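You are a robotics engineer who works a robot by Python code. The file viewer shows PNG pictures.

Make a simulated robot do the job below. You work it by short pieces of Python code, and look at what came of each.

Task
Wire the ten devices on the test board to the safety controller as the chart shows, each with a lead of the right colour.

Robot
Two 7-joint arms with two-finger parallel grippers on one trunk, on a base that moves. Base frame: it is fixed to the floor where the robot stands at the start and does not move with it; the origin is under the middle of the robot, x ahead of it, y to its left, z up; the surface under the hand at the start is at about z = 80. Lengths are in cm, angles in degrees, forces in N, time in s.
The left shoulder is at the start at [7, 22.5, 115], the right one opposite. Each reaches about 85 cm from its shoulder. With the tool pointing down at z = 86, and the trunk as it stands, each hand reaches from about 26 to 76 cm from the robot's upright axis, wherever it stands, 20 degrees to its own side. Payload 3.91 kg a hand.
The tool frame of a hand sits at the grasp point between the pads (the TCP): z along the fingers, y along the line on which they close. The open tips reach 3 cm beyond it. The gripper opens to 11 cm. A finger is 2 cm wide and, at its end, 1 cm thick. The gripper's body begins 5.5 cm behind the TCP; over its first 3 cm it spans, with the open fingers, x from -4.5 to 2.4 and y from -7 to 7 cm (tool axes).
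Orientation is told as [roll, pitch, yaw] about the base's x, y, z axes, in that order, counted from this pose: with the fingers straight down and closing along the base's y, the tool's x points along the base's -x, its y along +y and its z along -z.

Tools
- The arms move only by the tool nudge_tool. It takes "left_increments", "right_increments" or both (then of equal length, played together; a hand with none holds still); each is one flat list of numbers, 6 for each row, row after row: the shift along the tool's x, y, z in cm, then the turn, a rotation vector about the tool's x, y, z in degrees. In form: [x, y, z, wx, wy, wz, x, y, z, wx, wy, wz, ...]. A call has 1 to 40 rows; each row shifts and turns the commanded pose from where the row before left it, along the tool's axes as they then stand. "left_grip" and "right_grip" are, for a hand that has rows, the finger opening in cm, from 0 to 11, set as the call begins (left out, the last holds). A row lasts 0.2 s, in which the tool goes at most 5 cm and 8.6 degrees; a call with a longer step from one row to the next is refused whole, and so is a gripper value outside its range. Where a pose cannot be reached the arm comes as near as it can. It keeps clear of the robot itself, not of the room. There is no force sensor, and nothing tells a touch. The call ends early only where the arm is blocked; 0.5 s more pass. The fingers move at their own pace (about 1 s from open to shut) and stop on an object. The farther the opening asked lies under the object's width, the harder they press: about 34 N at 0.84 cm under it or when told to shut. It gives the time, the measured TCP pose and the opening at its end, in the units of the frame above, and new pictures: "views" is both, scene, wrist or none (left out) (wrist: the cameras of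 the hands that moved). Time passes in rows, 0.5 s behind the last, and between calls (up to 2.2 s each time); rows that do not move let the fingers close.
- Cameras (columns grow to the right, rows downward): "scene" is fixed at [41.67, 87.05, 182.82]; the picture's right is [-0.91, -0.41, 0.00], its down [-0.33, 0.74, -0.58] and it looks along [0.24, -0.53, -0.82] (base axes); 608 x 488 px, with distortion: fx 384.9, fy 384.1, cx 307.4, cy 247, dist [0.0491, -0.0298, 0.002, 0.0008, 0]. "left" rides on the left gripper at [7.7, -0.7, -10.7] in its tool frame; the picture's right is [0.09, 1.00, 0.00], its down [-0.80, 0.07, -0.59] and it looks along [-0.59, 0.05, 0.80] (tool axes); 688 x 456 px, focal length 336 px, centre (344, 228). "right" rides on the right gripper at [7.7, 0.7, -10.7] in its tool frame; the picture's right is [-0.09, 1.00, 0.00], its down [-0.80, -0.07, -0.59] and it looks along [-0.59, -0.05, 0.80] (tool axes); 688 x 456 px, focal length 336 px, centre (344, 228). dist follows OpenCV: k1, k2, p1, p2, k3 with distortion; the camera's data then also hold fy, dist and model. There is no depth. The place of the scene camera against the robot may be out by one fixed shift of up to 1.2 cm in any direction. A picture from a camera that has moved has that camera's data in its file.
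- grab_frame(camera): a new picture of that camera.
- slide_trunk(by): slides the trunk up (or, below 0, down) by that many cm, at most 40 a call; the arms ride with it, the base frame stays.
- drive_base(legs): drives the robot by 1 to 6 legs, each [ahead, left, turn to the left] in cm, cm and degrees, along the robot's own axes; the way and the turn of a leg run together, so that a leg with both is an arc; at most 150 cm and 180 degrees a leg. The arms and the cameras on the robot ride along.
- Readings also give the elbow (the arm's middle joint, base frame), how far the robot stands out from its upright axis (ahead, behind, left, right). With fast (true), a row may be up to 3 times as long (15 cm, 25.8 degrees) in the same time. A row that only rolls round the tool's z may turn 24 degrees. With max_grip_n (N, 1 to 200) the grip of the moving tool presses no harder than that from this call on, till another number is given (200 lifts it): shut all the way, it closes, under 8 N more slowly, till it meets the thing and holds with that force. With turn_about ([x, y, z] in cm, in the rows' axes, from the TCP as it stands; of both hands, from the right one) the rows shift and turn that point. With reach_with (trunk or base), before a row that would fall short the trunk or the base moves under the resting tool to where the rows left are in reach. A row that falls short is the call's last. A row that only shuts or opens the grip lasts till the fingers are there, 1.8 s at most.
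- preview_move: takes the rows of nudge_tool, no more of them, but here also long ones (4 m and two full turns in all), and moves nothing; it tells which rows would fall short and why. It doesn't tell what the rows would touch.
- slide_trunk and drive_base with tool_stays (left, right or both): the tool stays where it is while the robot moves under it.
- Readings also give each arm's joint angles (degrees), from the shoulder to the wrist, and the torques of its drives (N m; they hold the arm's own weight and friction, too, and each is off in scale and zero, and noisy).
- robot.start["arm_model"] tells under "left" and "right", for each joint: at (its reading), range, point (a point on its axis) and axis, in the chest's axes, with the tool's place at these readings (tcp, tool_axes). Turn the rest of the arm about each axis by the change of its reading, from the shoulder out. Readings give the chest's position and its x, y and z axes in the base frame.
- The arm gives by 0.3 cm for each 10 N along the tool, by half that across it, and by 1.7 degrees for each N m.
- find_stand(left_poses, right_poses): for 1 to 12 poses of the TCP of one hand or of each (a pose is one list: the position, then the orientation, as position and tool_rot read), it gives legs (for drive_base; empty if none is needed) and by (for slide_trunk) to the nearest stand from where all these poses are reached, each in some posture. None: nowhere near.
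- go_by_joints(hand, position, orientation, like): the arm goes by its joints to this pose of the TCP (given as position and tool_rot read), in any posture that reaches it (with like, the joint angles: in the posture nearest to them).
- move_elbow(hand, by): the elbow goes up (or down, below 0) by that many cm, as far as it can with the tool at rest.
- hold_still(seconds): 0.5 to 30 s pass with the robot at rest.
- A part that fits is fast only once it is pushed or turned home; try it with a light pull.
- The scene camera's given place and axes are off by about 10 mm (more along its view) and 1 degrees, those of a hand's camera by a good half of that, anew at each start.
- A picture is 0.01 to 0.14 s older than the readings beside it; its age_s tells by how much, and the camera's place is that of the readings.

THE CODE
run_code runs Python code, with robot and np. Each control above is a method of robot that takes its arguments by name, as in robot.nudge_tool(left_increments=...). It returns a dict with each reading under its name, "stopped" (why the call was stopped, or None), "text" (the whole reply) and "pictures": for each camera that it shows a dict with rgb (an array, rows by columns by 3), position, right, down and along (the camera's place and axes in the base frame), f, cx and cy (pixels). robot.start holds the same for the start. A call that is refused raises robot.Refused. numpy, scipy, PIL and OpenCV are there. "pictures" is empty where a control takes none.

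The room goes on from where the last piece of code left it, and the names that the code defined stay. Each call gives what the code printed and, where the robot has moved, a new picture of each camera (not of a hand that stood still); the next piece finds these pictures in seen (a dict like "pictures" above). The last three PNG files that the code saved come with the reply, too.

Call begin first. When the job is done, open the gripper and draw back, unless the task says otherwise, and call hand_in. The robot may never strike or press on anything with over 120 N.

Request:
begin()

```text
The code runs in /workdir/runs/start0.
time_s: 0.0
left_position: [33.86, 51.29, 114.96]
left_tool_rot: [-0.1, 0.1, -0.1]
left_width: 11.0
left_joint angles: [8.4, 144.7, -13.2, 96.1, -82.6, 53.4, 88.9]
left_joint torques: [6.24, 11.22, 5.7, -6.6, 0.0, -0.03, 0.0]
left_elbow: [5.31, 40.47, 139.16]
right_position: [37.64, 0.74, 125.5]
right_tool_rot: [-0.1, 0.0, 0.1]
right_width: 11.01
right_joint angles: [168.3, -3.3, -124.7, 81.4, -83.9, 82.2, 151.2]
right_joint torques: [7.15, 8.2, 2.05, -6.77, 0.02, 0.01, 0.0]
right_elbow: [14.0, -19.37, 143.98]
trunk travel left (down, up): [-64.5, 29.5]
robot x, y, heading: [-0.01, 0.15, -0.1]
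stands out: [42.6, 26.5, 58.2, 28.6]
chest position: [0.39, 0.28, 114.89]
chest axes: [[1.0, 0.0, -0.0026], [0.0, 1.0, -0.0021], [0.0026, 0.0021, 1.0]]
at 0 s; pictures: scene, right, left
```

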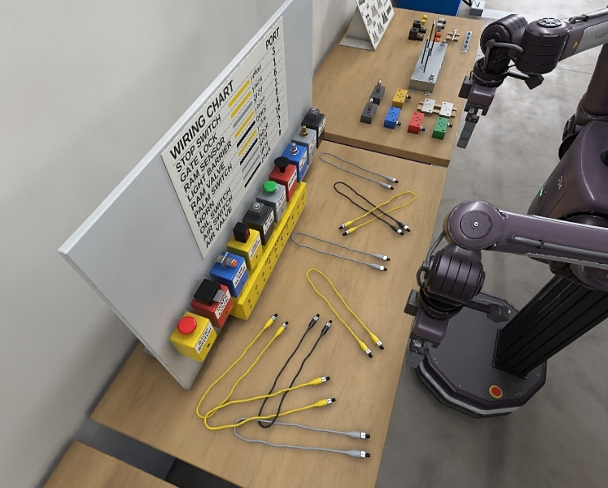

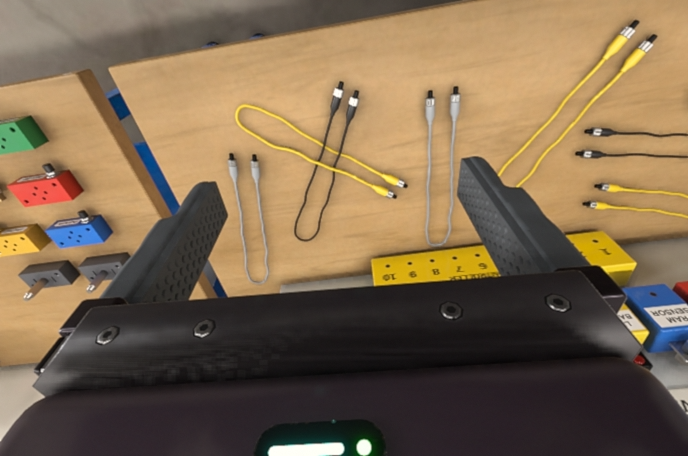

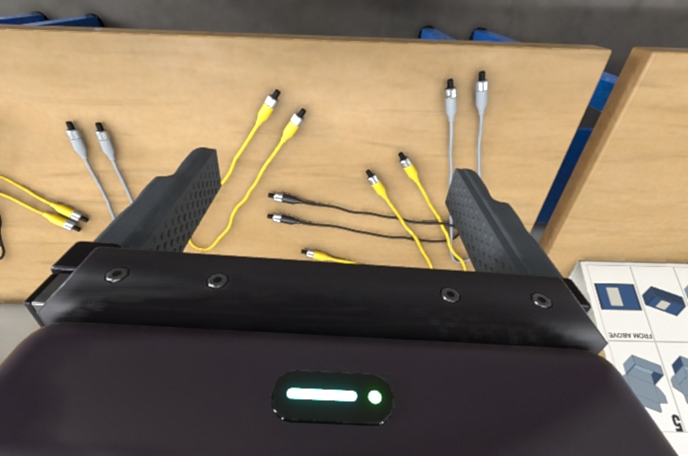

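```python
import numpy as np, cv2, json
from PIL import Image
s=robot.start
for k,v in s.items():
    if k not in('pictures','text'): print(k,v)
for c,p in s['pictures'].items():
    print(c,{k:v for k,v in p.items() if k!='rgb'})
im=s['pictures']['scene']['rgb']
Image.fromarray(im[0:400,130:430]).resize((1200,1600),Image.LANCZOS).save('a.png')
import os; print(os.listdir('.'))
```

```text
stopped None
time_s 0.0
left_position [33.86, 51.29, 114.96]
left_tool_rot [-0.1, 0.1, -0.1]
left_width 11.0
left_joint angles [8.4, 144.7, -13.2, 96.1, -82.6, 53.4, 88.9]
left_joint torques [6.24, 11.22, 5.7, -6.6, 0.0, -0.03, 0.0]
left_elbow [5.31, 40.47, 139.16]
right_position [37.64, 0.74, 125.5]
right_tool_rot [-0.1, 0.0, 0.1]
right_width 11.01
right_joint angles [168.3, -3.3, -124.7, 81.4, -83.9, 82.2, 151.2]
right_joint torques [7.15, 8.2, 2.05, -6.77, 0.02, 0.01, 0.0]
right_elbow [14.0, -19.37, 143.98]
trunk travel left (down, up) [-64.5, 29.5]
robot x, y, heading [-0.01, 0.15, -0.1]
stands out [42.6, 26.5, 58.2, 28.6]
chest position [0.39, 0.28, 114.89]
chest axes [[1.0, 0.0, -0.0026], [0.0, 1.0, -0.0021], [0.0026, 0.0021, 1.0]]
arm_model {'left': {'at': [8.36, 144.65, -13.24, 96.14, -82.55, 53.42, 88.87], 'range': [[-66.0, 170.0], [-23.0, 147.0], [-147.0, 147.0], [2.0, 144.0], [-84.0, 84.0], [-115.0, 115.0], [-172.0, 172.0]], 'point': [[6.71, 15.26, 0.07], [6.71, 22.26, 0.08], [5.62, 27.45, 7.35], [5.05, 39.94, 24.35], [33.22, 44.66, 23.87], [33.12, 50.7, 19.42], [33.14, 50.71, 13.92]], 'axis': [[0.0, -1.0, -0.0021], [0.989, -0.0003, 0.148], [0.1207, -0.5768, -0.8079], [-0.1433, 0.7952, -0.5892], [0.0149, -0.5935, -0.8047], [-0.9998, -0.0199, -0.0038], [-0.0038, -0.0029, 1.0]], 'slides': [False, False, False, False, False, False, False], 'tcp': [33.19, 50.75, 0.42], 'tool_axes':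 [[-1.0, -0.0002, -0.0038], [-0.0002, 1.0, 0.0029], [0.0038, 0.0029, -1.0]]}, 'right': {'at': [168.31, -3.25, -124.73, 81.38, -83.85, 82.16, 151.16], 'range': [[-66.0, 170.0], [-23.0, 147.0], [-147.0, 147.0], [2.0, 144.0], [-84.0, 84.0], [-115.0, 115.0], [-172.0, 172.0]], 'point': [[6.71, -15.74, 0.0], [6.71, -22.74, -0.01], [8.51, -22.25, 8.79], [13.8, -19.46, 29.02], [30.35, 3.77, 30.73], [36.86, 0.19, 29.72], [36.88, 0.2, 24.22]], 'axis': [[0.0, -1.0, -0.0021], [0.9798, 0.0004, -0.2001], [0.1998, 0.0547, 0.9783], [-0.8117, 0.5685, 0.134], [0.1153, -0.069, 0.9909], [0.4823, 0.876, 0.0048], [0.0042, 0.0032, -1.0]], 'slides': [False, False, False, False, False, False, False], 'tcp': [36.94, 0.25, 10.72], 'tool_axes': [[-1.0, -0.0001, -0.0042], [-0.0001, 1.0, 0.0032], [0.0042, 0.0032, -1.0]]}}
scene {'position': array([ 41.67,  87.05, 182.82]), 'right': array([-0.912 , -0.4103,  0.    ]), 'down': array([-0.3345,  0.7437, -0.5789]), 'along': array([ 0.2375, -0.5279, -0.8154]), 'f': 384.9, 'cx': 307.4, 'cy': 247.0, 'fy': 384.1, 'dist': array([ 0.0491, -0.0298,  0.002 ,  0.0008,  0.    ]), 'model': 'radial', 'age_s': 0.061}
right {'position': array([ 29.78,   1.53, 136.08]), 'right': array([ 8.840e-02,  9.961e-01, -5.000e-04]), 'down': array([ 0.8002, -0.0707,  0.5955]), 'along': array([ 0.5931, -0.0531, -0.8034]), 'f': 335.5, 'cx': 344.0, 'cy': 228.0, 'age_s': 0.055}
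left {'position': array([ 26.13,  50.67, 125.68]), 'right': array([-8.94e-02,  9.96e-01, -2.00e-04]), 'down': array([0.8021, 0.0721, 0.5928]), 'along': array([ 0.5904,  0.0528, -0.8054]), 'f': 335.5, 'cx': 344.0, 'cy': 228.0, 'age_s': 0.056}
['now.json', '.link', '.new', 'a.png', '.mark', '.shown', 'printed.txt', 'pics']
at 0 s; pictures: a.png
```

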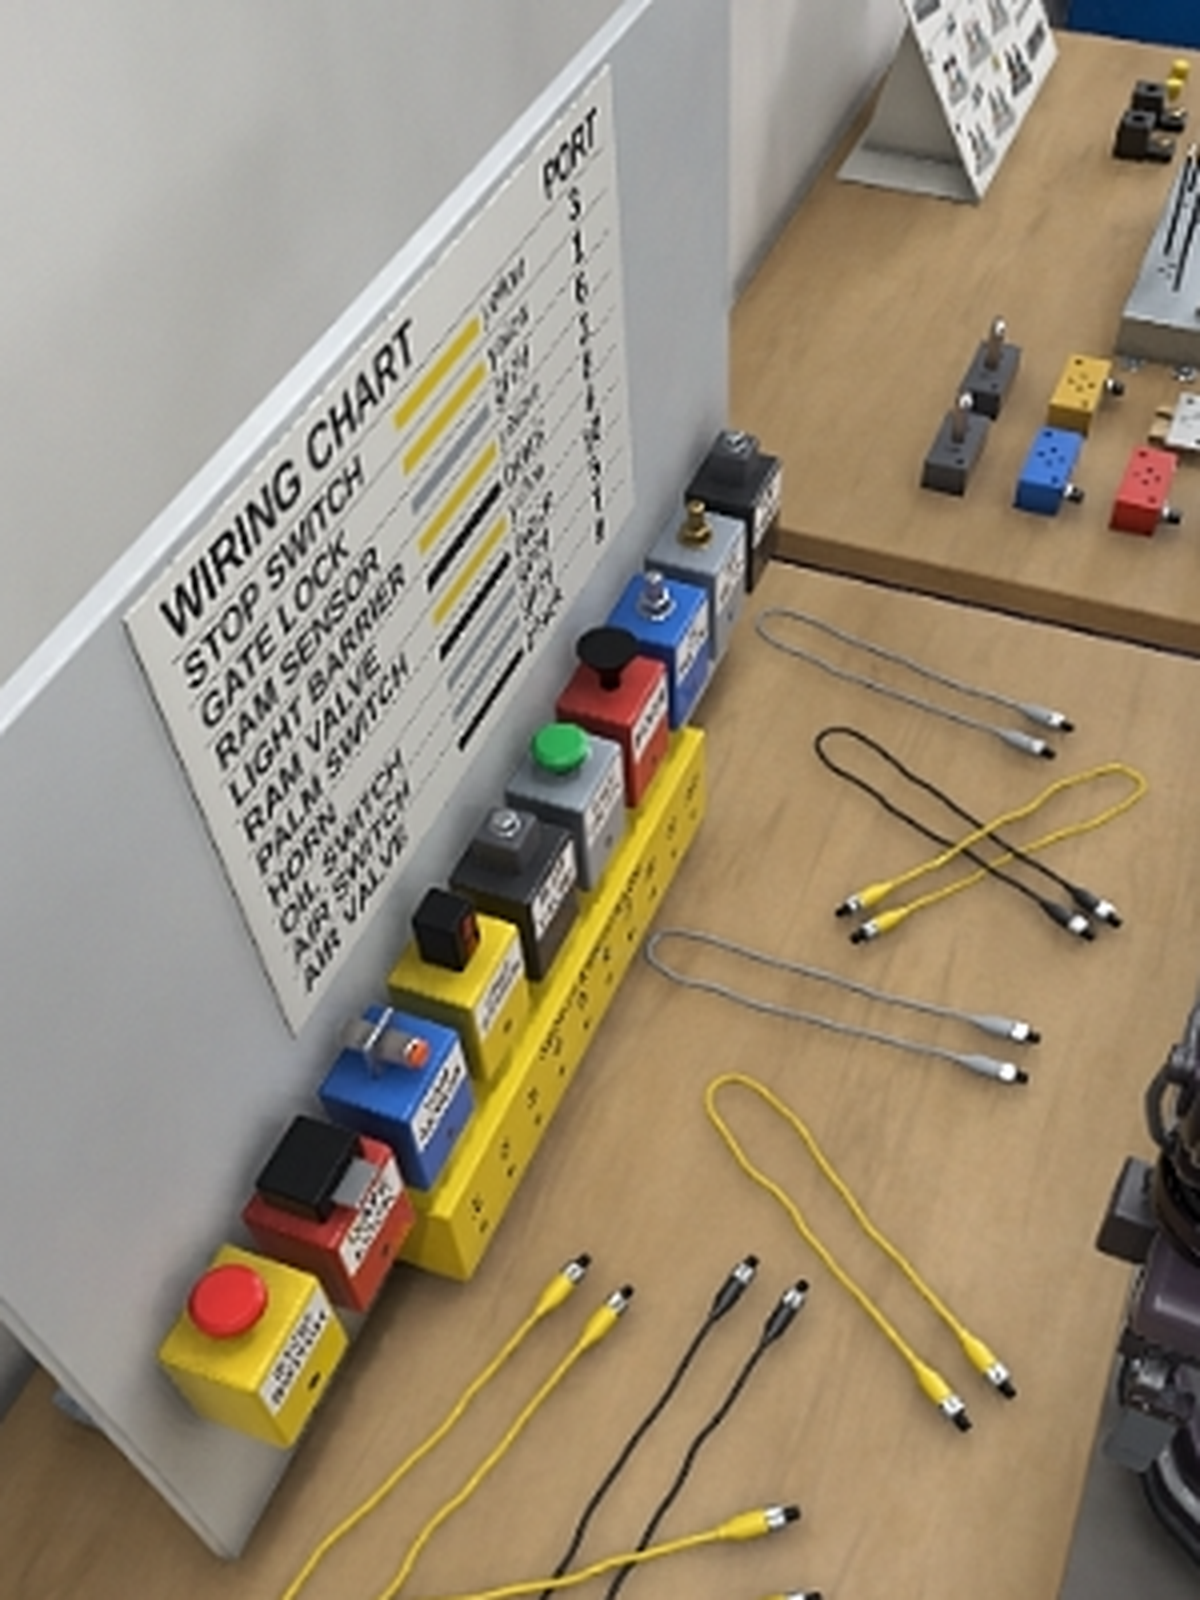

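```python
import time
lib = r'''
import numpy as np, cv2
from PIL import Image, ImageDraw
from scipy.spatial.transform import Rotation as Rot
R0=np.diag([-1.,1.,-1.])
def rpy2R(r): return Rot.from_euler('xyz',r,degrees=True).as_matrix()@R0
def R2rpy(R): return Rot.from_matrix(R@R0.T).as_euler('xyz',degrees=True)
def unit(v):
    v=np.array(v,float); return v/np.linalg.norm(v)
def RX(a): return Rot.from_euler('x',a,degrees=True).as_matrix()
def RY(a): return Rot.from_euler('y',a,degrees=True).as_matrix()
def RZ(a): return Rot.from_euler('z',a,degrees=True).as_matrix()
def camR(c):
    M=np.array([c['right'],c['down'],c['along']],float).T
    u,_,vt=np.linalg.svd(M); return u@vt
def ray(c,uv):
    if 'dist' in c:
        K=np.array([[c['f'],0,c['cx']],[0,c['fy'],c['cy']],[0,0,1]])
        x,y=cv2.undistortPoints(np.array([[uv]],float),K,np.array(c['dist']))[0,0]
    else:
        x,y=(uv[0]-c['cx'])/c['f'],(uv[1]-c['cy'])/c['f']
    return np.array(c['position'],float), unit(camR(c)@np.array([x,y,1]))
def proj(c,P):
    P=np.atleast_2d(np.array(P,float)); q=(P-c['position'])@camR(c)
    if 'dist' in c:
        K=np.array([[c['f'],0,c['cx']],[0,c['fy'],c['cy']],[0,0,1]])
        r=cv2.projectPoints(q,np.zeros(3),np.zeros(3),K,np.array(c['dist']))[0][:,0]
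    else:
        r=np.c_[q[:,0]/q[:,2]*c['f']+c['cx'],q[:,1]/q[:,2]*c['f']+c['cy']]
    return r[0] if len(r)==1 else r
def hit(c,uv,val,ax=2):
    o,d=ray(c,uv); return o+d*(val-o[ax])/d[ax]
def tri(obs):
    A=np.zeros((3,3));b=np.zeros(3);rs=[]
    for c,uv in obs:
        o,d=ray(c,uv);M=np.eye(3)-np.outer(d,d);A+=M;b+=M@o;rs.append((o,M))
    P=np.linalg.solve(A,b)
    return P,[float(np.linalg.norm(M@(P-o))) for o,M in rs]
'''
open('lib.py','w').write(lib); exec(lib)
np.set_printoptions(precision=2,suppress=True,linewidth=160)
P0=robot.start['pictures']
sc,lc,rc=P0['scene'],P0['left'],P0['right']
print(tri([(sc,(369,355)),(lc,(303,112)),(rc,(652,38))]))
print(tri([(sc,(382,347)),(lc,(277,93)),(rc,(635,24))]))
print(tri([(sc,(368,455)),(lc,(483,74))]))
print(tri([(sc,(397,181)),(rc,(231,156))]))
print('ctrl corner',tri([(sc,(306,183)),(rc,(373,283))]))
print('ctrl corner',tri([(sc,(247,319)),(rc,(603,231))]))
print('port1',tri([(sc,(251,306)),(rc,(595,241))]))
for uv in [(90,417),(240,487),(448,167),(327,140),(187,388)]: print(uv,hit(sc,uv,80))
```

```text
(array([41.13, 46.33, 79.28]), [0.46121133602341124, 0.11550989438812592, 0.3499239840611825])
(array([38.81, 42.85, 79.63]), [0.26243350023197587, 0.12211371982626643, 0.15956577777763903])
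(array([34.09, 69.15, 79.58]), [0.04095891847607869, 0.040958918476053596])
(array([ 53.65, -21.21,  79.46]), [0.05521693783779282, 0.05521693783779232])
ctrl corner (array([79.83,  2.68, 88.73]), [0.721091102618493, 0.721091102618504])
ctrl corner (array([76.56, 51.23, 80.61]), [0.28016953814413503, 0.28016953814413764])
port1 (array([76.68, 48.16, 83.28]), [0.1798582283793255, 0.17985822837930387])
(90, 417) [99.4  89.22 80.  ]
(240, 487) [58.32 86.97 80.  ]
(448, 167) [ 38.15 -35.74  80.  ]
(327, 140) [ 86.32 -31.63  80.  ]
(187, 388) [81.64 73.91 80.  ]
at 0 s; pictures: none, as the robot has not moved
```

```python
lib2 = r'''
ST={'r':robot.start}
def upd(r):
    ST['r']=r
    if r.get('stopped'): print('STOPPED:',r['stopped'])
    return r
def pose(h):
    r=ST['r']; return np.array(r[h+'_position'],float), rpy2R(r[h+'_tool_rot'])
def rows_between(p0,Ra,p1,Rb,step=4.0,ang=8.0,n=None):
    rv=Rot.from_matrix(Ra.T@Rb).as_rotvec()
    if n is None: n=max(1,int(np.ceil(max(np.linalg.norm(p1-p0)/step,np.degrees(np.linalg.norm(rv))/ang))))
    rows=[];R=Ra.copy();dR=Rot.from_rotvec(rv/n).as_matrix()
    for i in range(n):
        rows.append(list(R.T@((p1-p0)/n))+list(np.degrees(rv/n))); R=R@dR
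    return rows
def mkrows(h,wps,step=4.0,ang=8.0):
    p,R=pose(h);rows=[]
    for w in wps:
        p1=p if w[0] is None else np.array(w[0],float); R1=R if w[1] is None else w[1]
        rows+=rows_between(p,R,p1,R1,w[2] if len(w)>2 else step,ang); p,R=p1,R1
    return rows,p,R
def flat(rows): return [float(x) for r in rows for x in r]
def path(h,wps,step=4.0,ang=8.0,grip=None,views=None,quiet=False,**kw):
    rows,p,R=mkrows(h,wps,step,ang)
    for i in range(0,len(rows),40):
        a={h+'_increments':flat(rows[i:i+40])}
        if grip is not None: a[h+'_grip']=grip
        if views and i+40>=len(rows): a['views']=views
        r=upd(robot.nudge_tool(**a,**kw))
        if r.get('stopped'): break
    q,Q=pose(h); ea=np.degrees(Rot.from_matrix(Q.T@R).magnitude())
    if not quiet or np.linalg.norm(q-p)>0.4 or ea>1.5: print(h,'at',q,r[h+'_tool_rot'],'err',q-p,round(ea,1),'w',r[h+'_width'])
    return r
def go(h,p=None,R=None,**kw): return path(h,[(p,R)],**kw)
def prev(h,wps,step=4.0,ang=8.0):
    rows,p,R=mkrows(h,wps,step,ang)
    if len(rows)>40: rows,p,R=mkrows(h,wps,12,24)
    r=robot.preview_move(**{h+'_increments':flat(rows)}); return r['text']
def grip(h,w,n=1,**kw):
    r=upd(robot.nudge_tool(**{h+'_increments':[0.]*6*n,h+'_grip':w},**kw)); return r[h+'_width']
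def grab(c):
    r=robot.grab_frame(camera=c); return r['pictures'][c]
def show(c,name='a.png',box=None,k=2,rot=False,pts=None,grid=0):
    im=c['rgb'] if isinstance(c,dict) else c
    if box is None: box=(0,0,im.shape[1],im.shape[0])
    box=[int(round(b)) for b in box]
    I=Image.fromarray(im).crop(box); I=I.resize((int(I.width*k),int(I.height*k)),Image.BICUBIC)
    d=ImageDraw.Draw(I)
    if pts is not None:
        for u,v in np.atleast_2d(pts):
            x,y=(u+.5-box[0])*k,(v+.5-box[1])*k
            d.line([x-5,y,x+5,y],fill=(255,0,255)); d.line([x,y-5,x,y+5],fill=(255,0,255))
    if grid:
        for u in range((box[0]//grid+1)*grid,box[2],grid):
            x=(u+.5-box[0])*k; d.line([x,0,x,8],fill=(0,255,255)); d.text((x+2,8),str(u),fill=(0,255,255))
        for v in range((box[1]//grid+1)*grid,box[3],grid):
            y=(v+.5-box[1])*k; d.line([0,y,8,y],fill=(0,255,255)); d.text((10,y-5),str(v),fill=(0,255,255))
    if rot: I=I.rotate(180)
    if name: I.save(name)
    return I
def st():
    r=ST['r']
    for k in r:
        if k not in('pictures','text','arm_model','chest axes'): print(k,r[k])
'''
open('lib2.py','w').write(lib2); exec(lib2)
print(prev('right',[([52,5,115],RY(-50)@R0)]))
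print(prev('left',[([50,45,112],RY(-50)@R0)]))
```

```text
right hand would fall short: row 4, 5, 6, 7 (row 4: joint 5, 7 at its end (1 is at the shoulder); short by 1.2 cm and 3.0 degrees; another posture of the arm reaches the last pose; with reach_with the robot looks for a place from which the rows are in reach)
every row is in reach
at 0 s; pictures: scene
```

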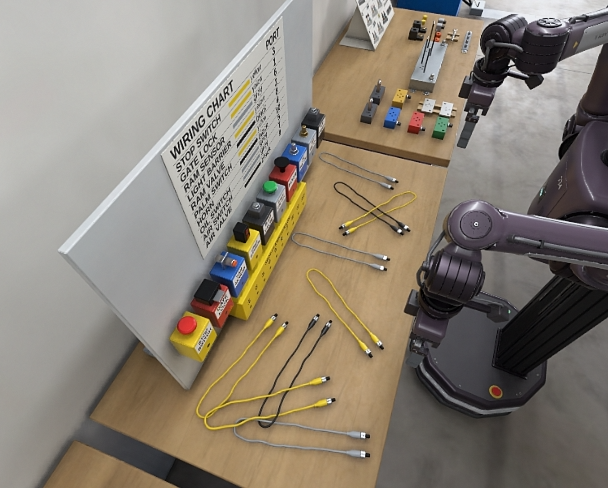

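```python
print(RY(-50)@R0)
print(prev('left',[([52,38,116],RY(-75)@R0)]))
r=go('left',[52,38,116],RY(-75)@R0)
c=grab('left'); show(c,'a.png',rot=True); st()
```

```text
[[-0.64  0.    0.77]
 [ 0.    1.    0.  ]
 [-0.77  0.   -0.64]]
every row is in reach
left at [ 51.93  37.86 116.13] [-0.1, -75.1, -0.1] err [-0.07 -0.14  0.13] 0.2 w 11.0
stopped None
time_s 3.2
left_position [51.93, 37.86, 116.13]
left_tool_rot [-0.1, -75.1, -0.1]
left_width 11.0
left_joint angles [50.9, 111.3, -38.0, 131.7, -26.0, -18.4, 117.0]
left_joint torques [4.44, 6.62, 9.59, -3.71, 1.23, -0.43, 0.0]
left_elbow [0.3, 51.16, 122.44]
right_position [37.63, 0.73, 125.53]
right_tool_rot [-0.1, 0.1, 0.1]
right_width 11.01
right_joint angles [168.5, -3.6, -125.2, 81.2, -83.8, 82.6, 150.8]
right_joint torques [7.05, 8.27, 2.03, -6.72, 0.03, -0.09, 0.0]
right_elbow [14.23, -19.27, 143.79]
left joints allow a turn about the tool's z of [300.0, -60.0]
trunk travel left (down, up) [-64.5, 29.5]
robot x, y, heading [-0.01, 0.15, -0.1]
stands out [55.0, 26.5, 58.7, 28.5]
chest position [0.36, 0.27, 114.87]
at 3 s; pictures: scene, left, a.png
```

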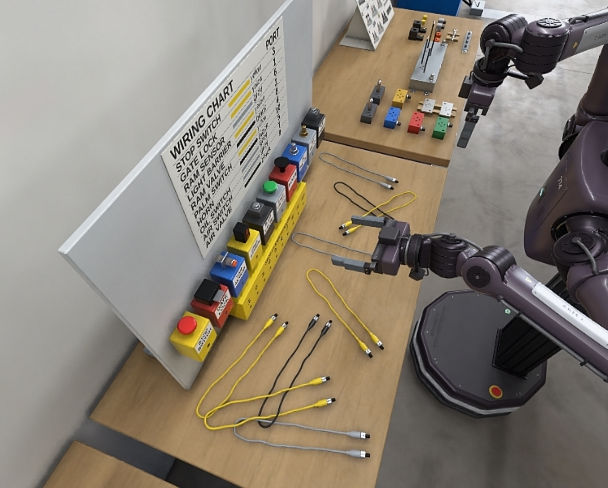

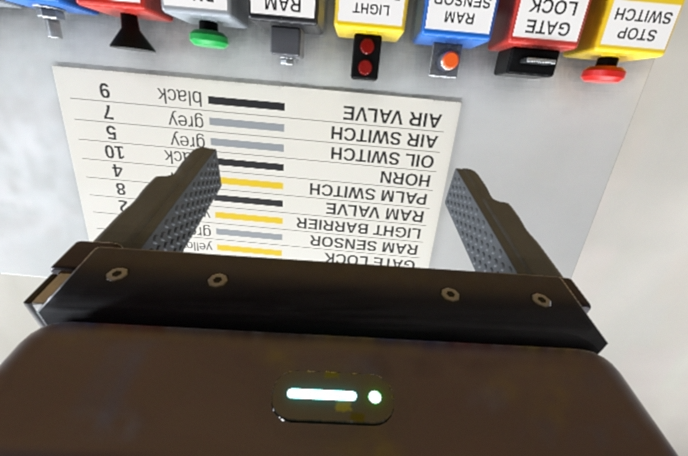

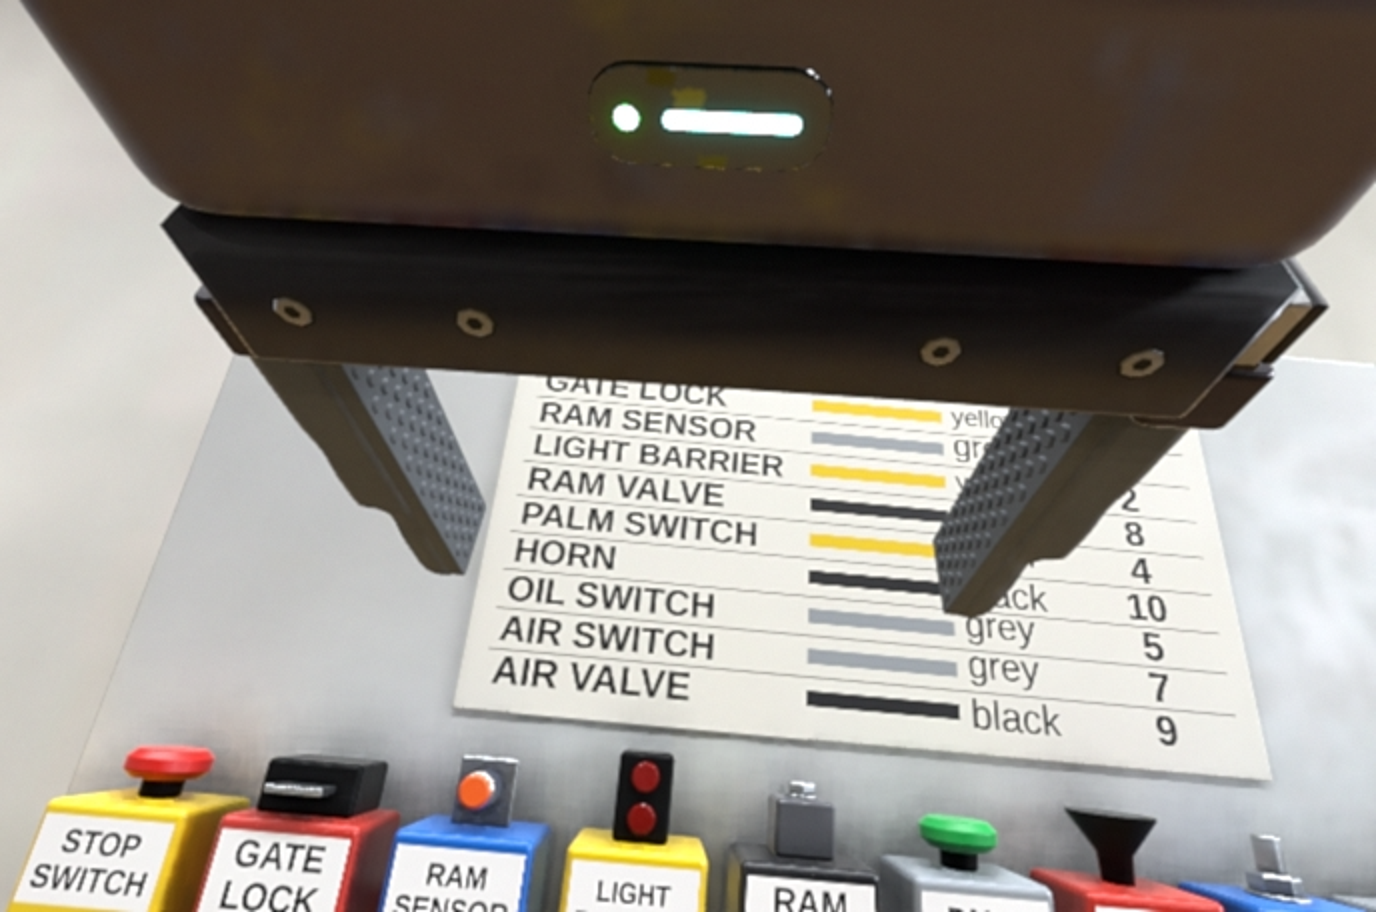

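```python
r=go('left',[50,30,130],RY(-85)@R0)
c=grab('left'); show(c,'a.png',rot=True)
r=go('left',[52,45,104],RY(-45)@R0)
cA=grab('left'); show(cA,'b.png',rot=True)
r=go('left',[52,15,104],RY(-45)@R0)
cB=grab('left'); show(cB,'c.png',rot=True)
```

```text
left at [ 49.99  29.76 129.92] [3.1, -84.9, -2.9] err [-0.01 -0.24 -0.08] 0.3 w 11.0
left at [ 51.78  44.98 103.96] [0.0, -45.3, 0.0] err [-0.22 -0.02 -0.04] 0.3 w 11.0
left at [ 52.28  15.21 104.06] [-0.2, -44.8, 0.5] err [0.28 0.21 0.06] 0.4 w 11.0
at 10 s; pictures: scene, left, a.png, b.png, c.png
```

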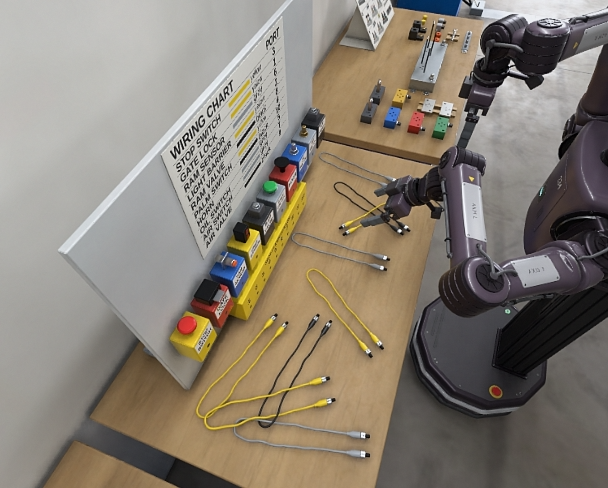

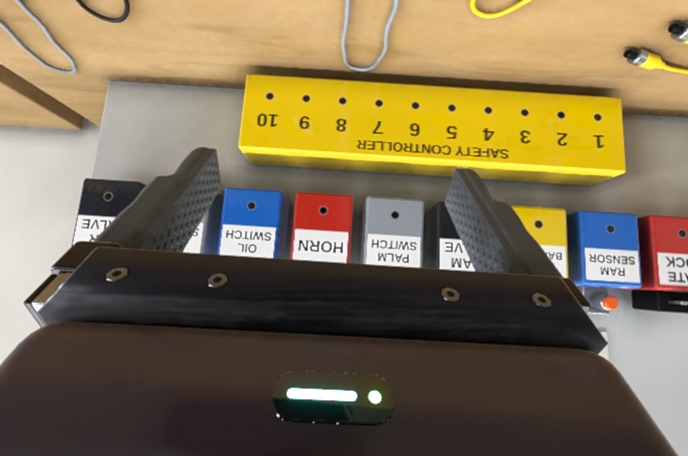

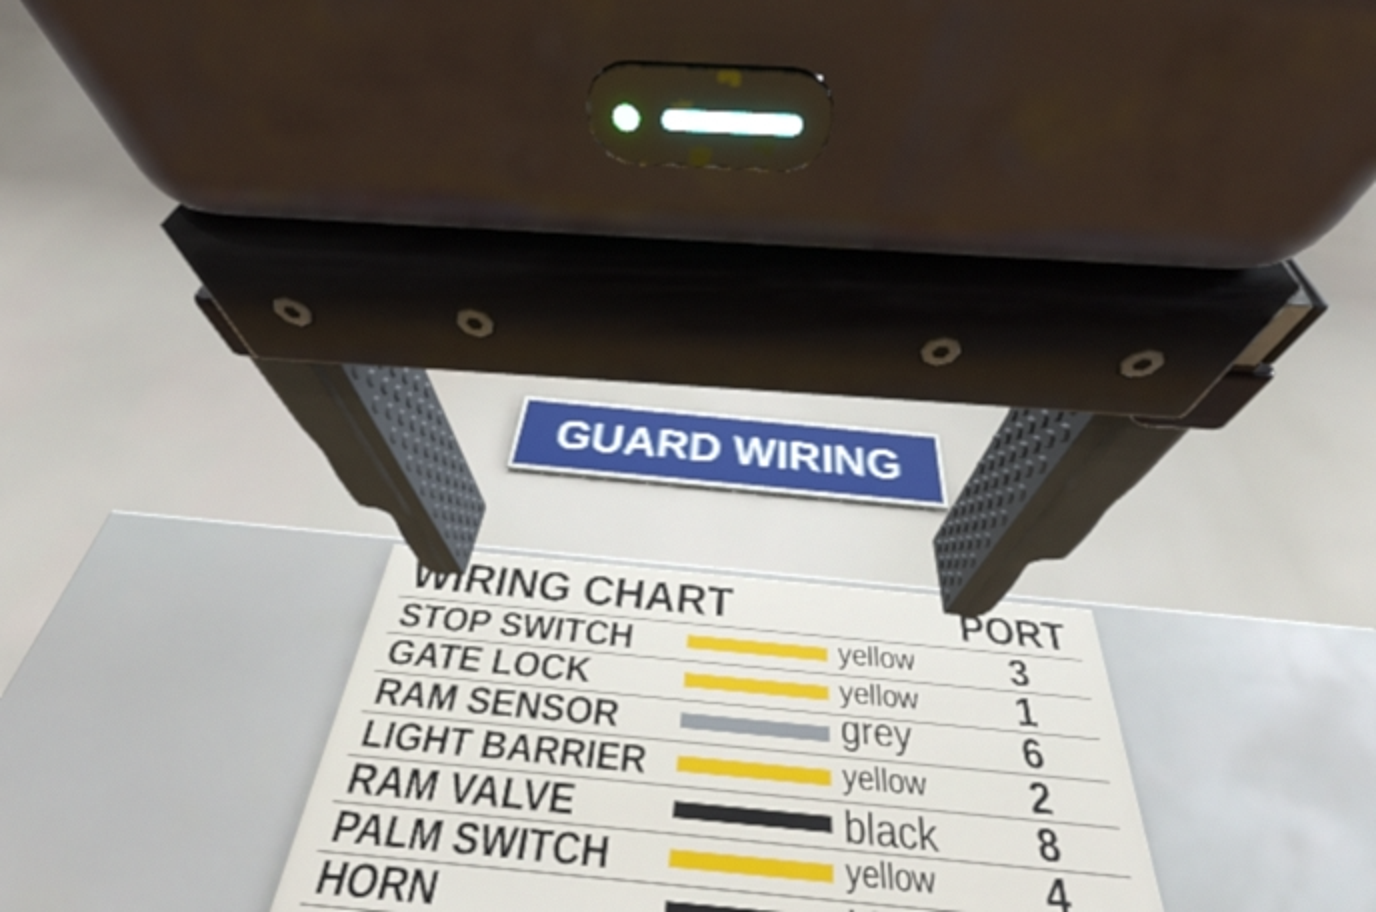

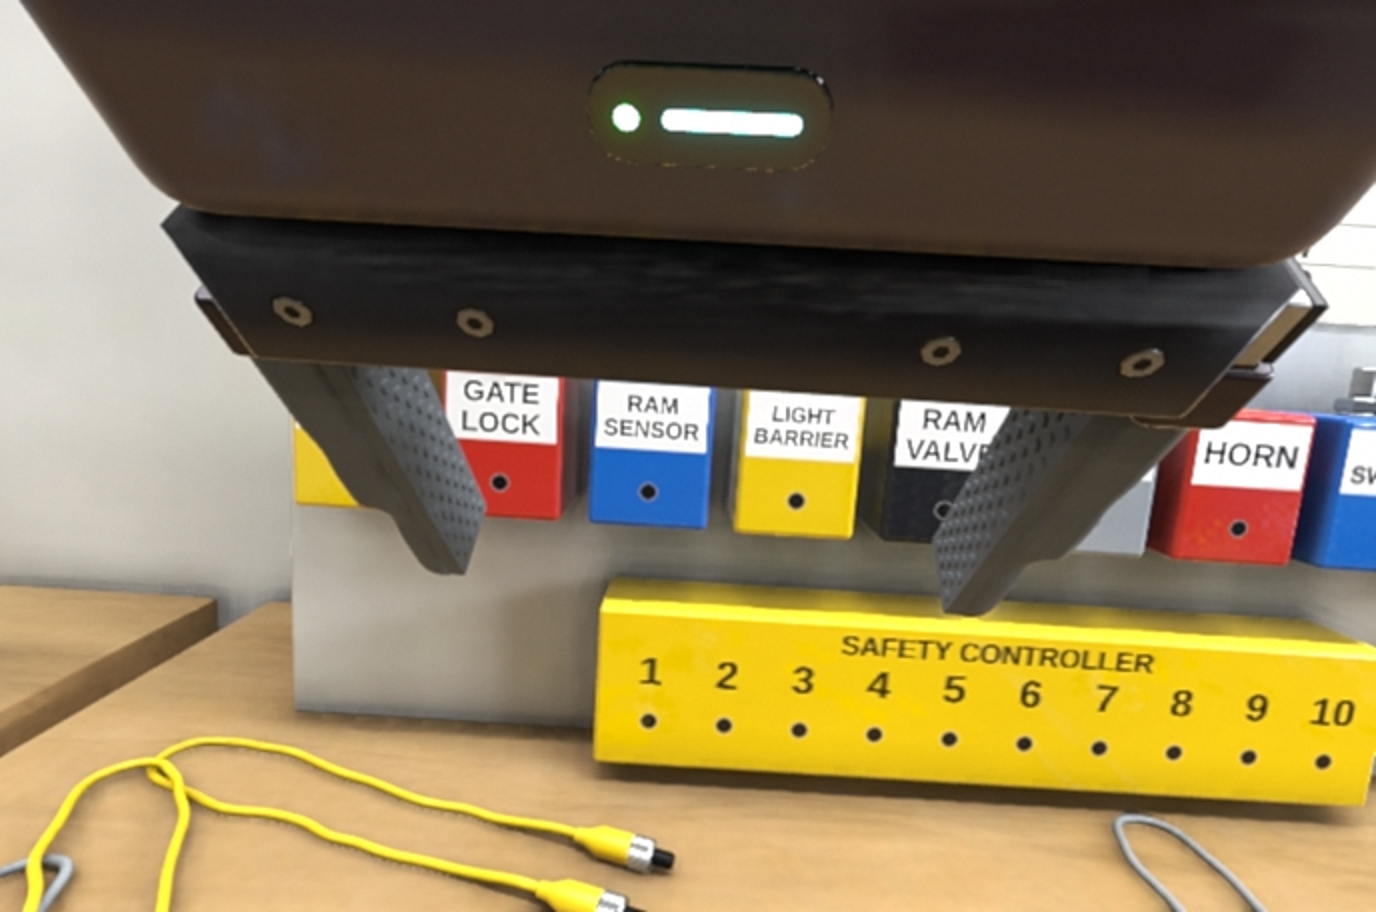

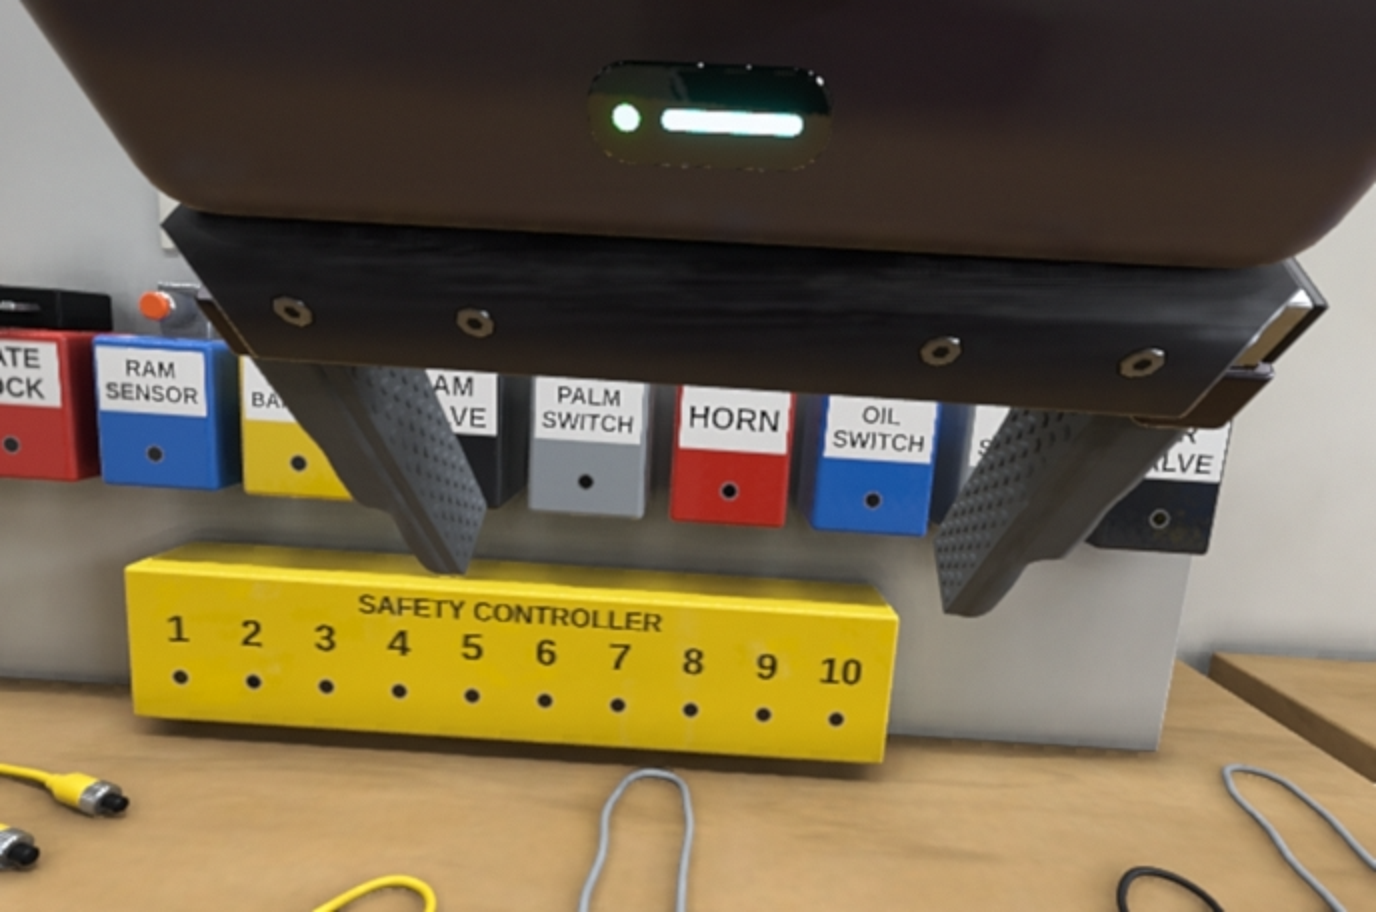

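```python
print(prev('left',[([55,25,125],RY(10)@R0),([58,60,125],RY(10)@R0)]))
r=go('left',[55,25,125],RY(10)@R0)
cC=grab('left'); show(cC,'a.png',rot=True)
r=go('left',[58,60,125],RY(10)@R0)
cD=grab('left'); show(cD,'b.png',rot=True)
show(grab('scene'),'c.png',k=2.5)
```

```text
left hand would fall short: row 6, 7, 8, 9, 10, 11, 12, 13, 14, 15, 16 (row 6: joint 3, 5 at its end (1 is at the shoulder); short by 2.6 cm and 6.0 degrees; the last pose is in reach with the trunk moved by 25.0 cm; with reach_with the robot looks for a place from which the rows are in reach)
left at [ 54.36  22.5  119.56] [0.0, -3.9, 0.0] err [-0.64 -2.5  -5.44] 13.9 w 11.0
left at [ 54.36  23.31 119.55] [-0.1, -3.9, 0.0] err [ -3.64 -36.69  -5.45] 13.9 w 11.0
at 13 s; pictures: scene, left, a.png, b.png, c.png
```

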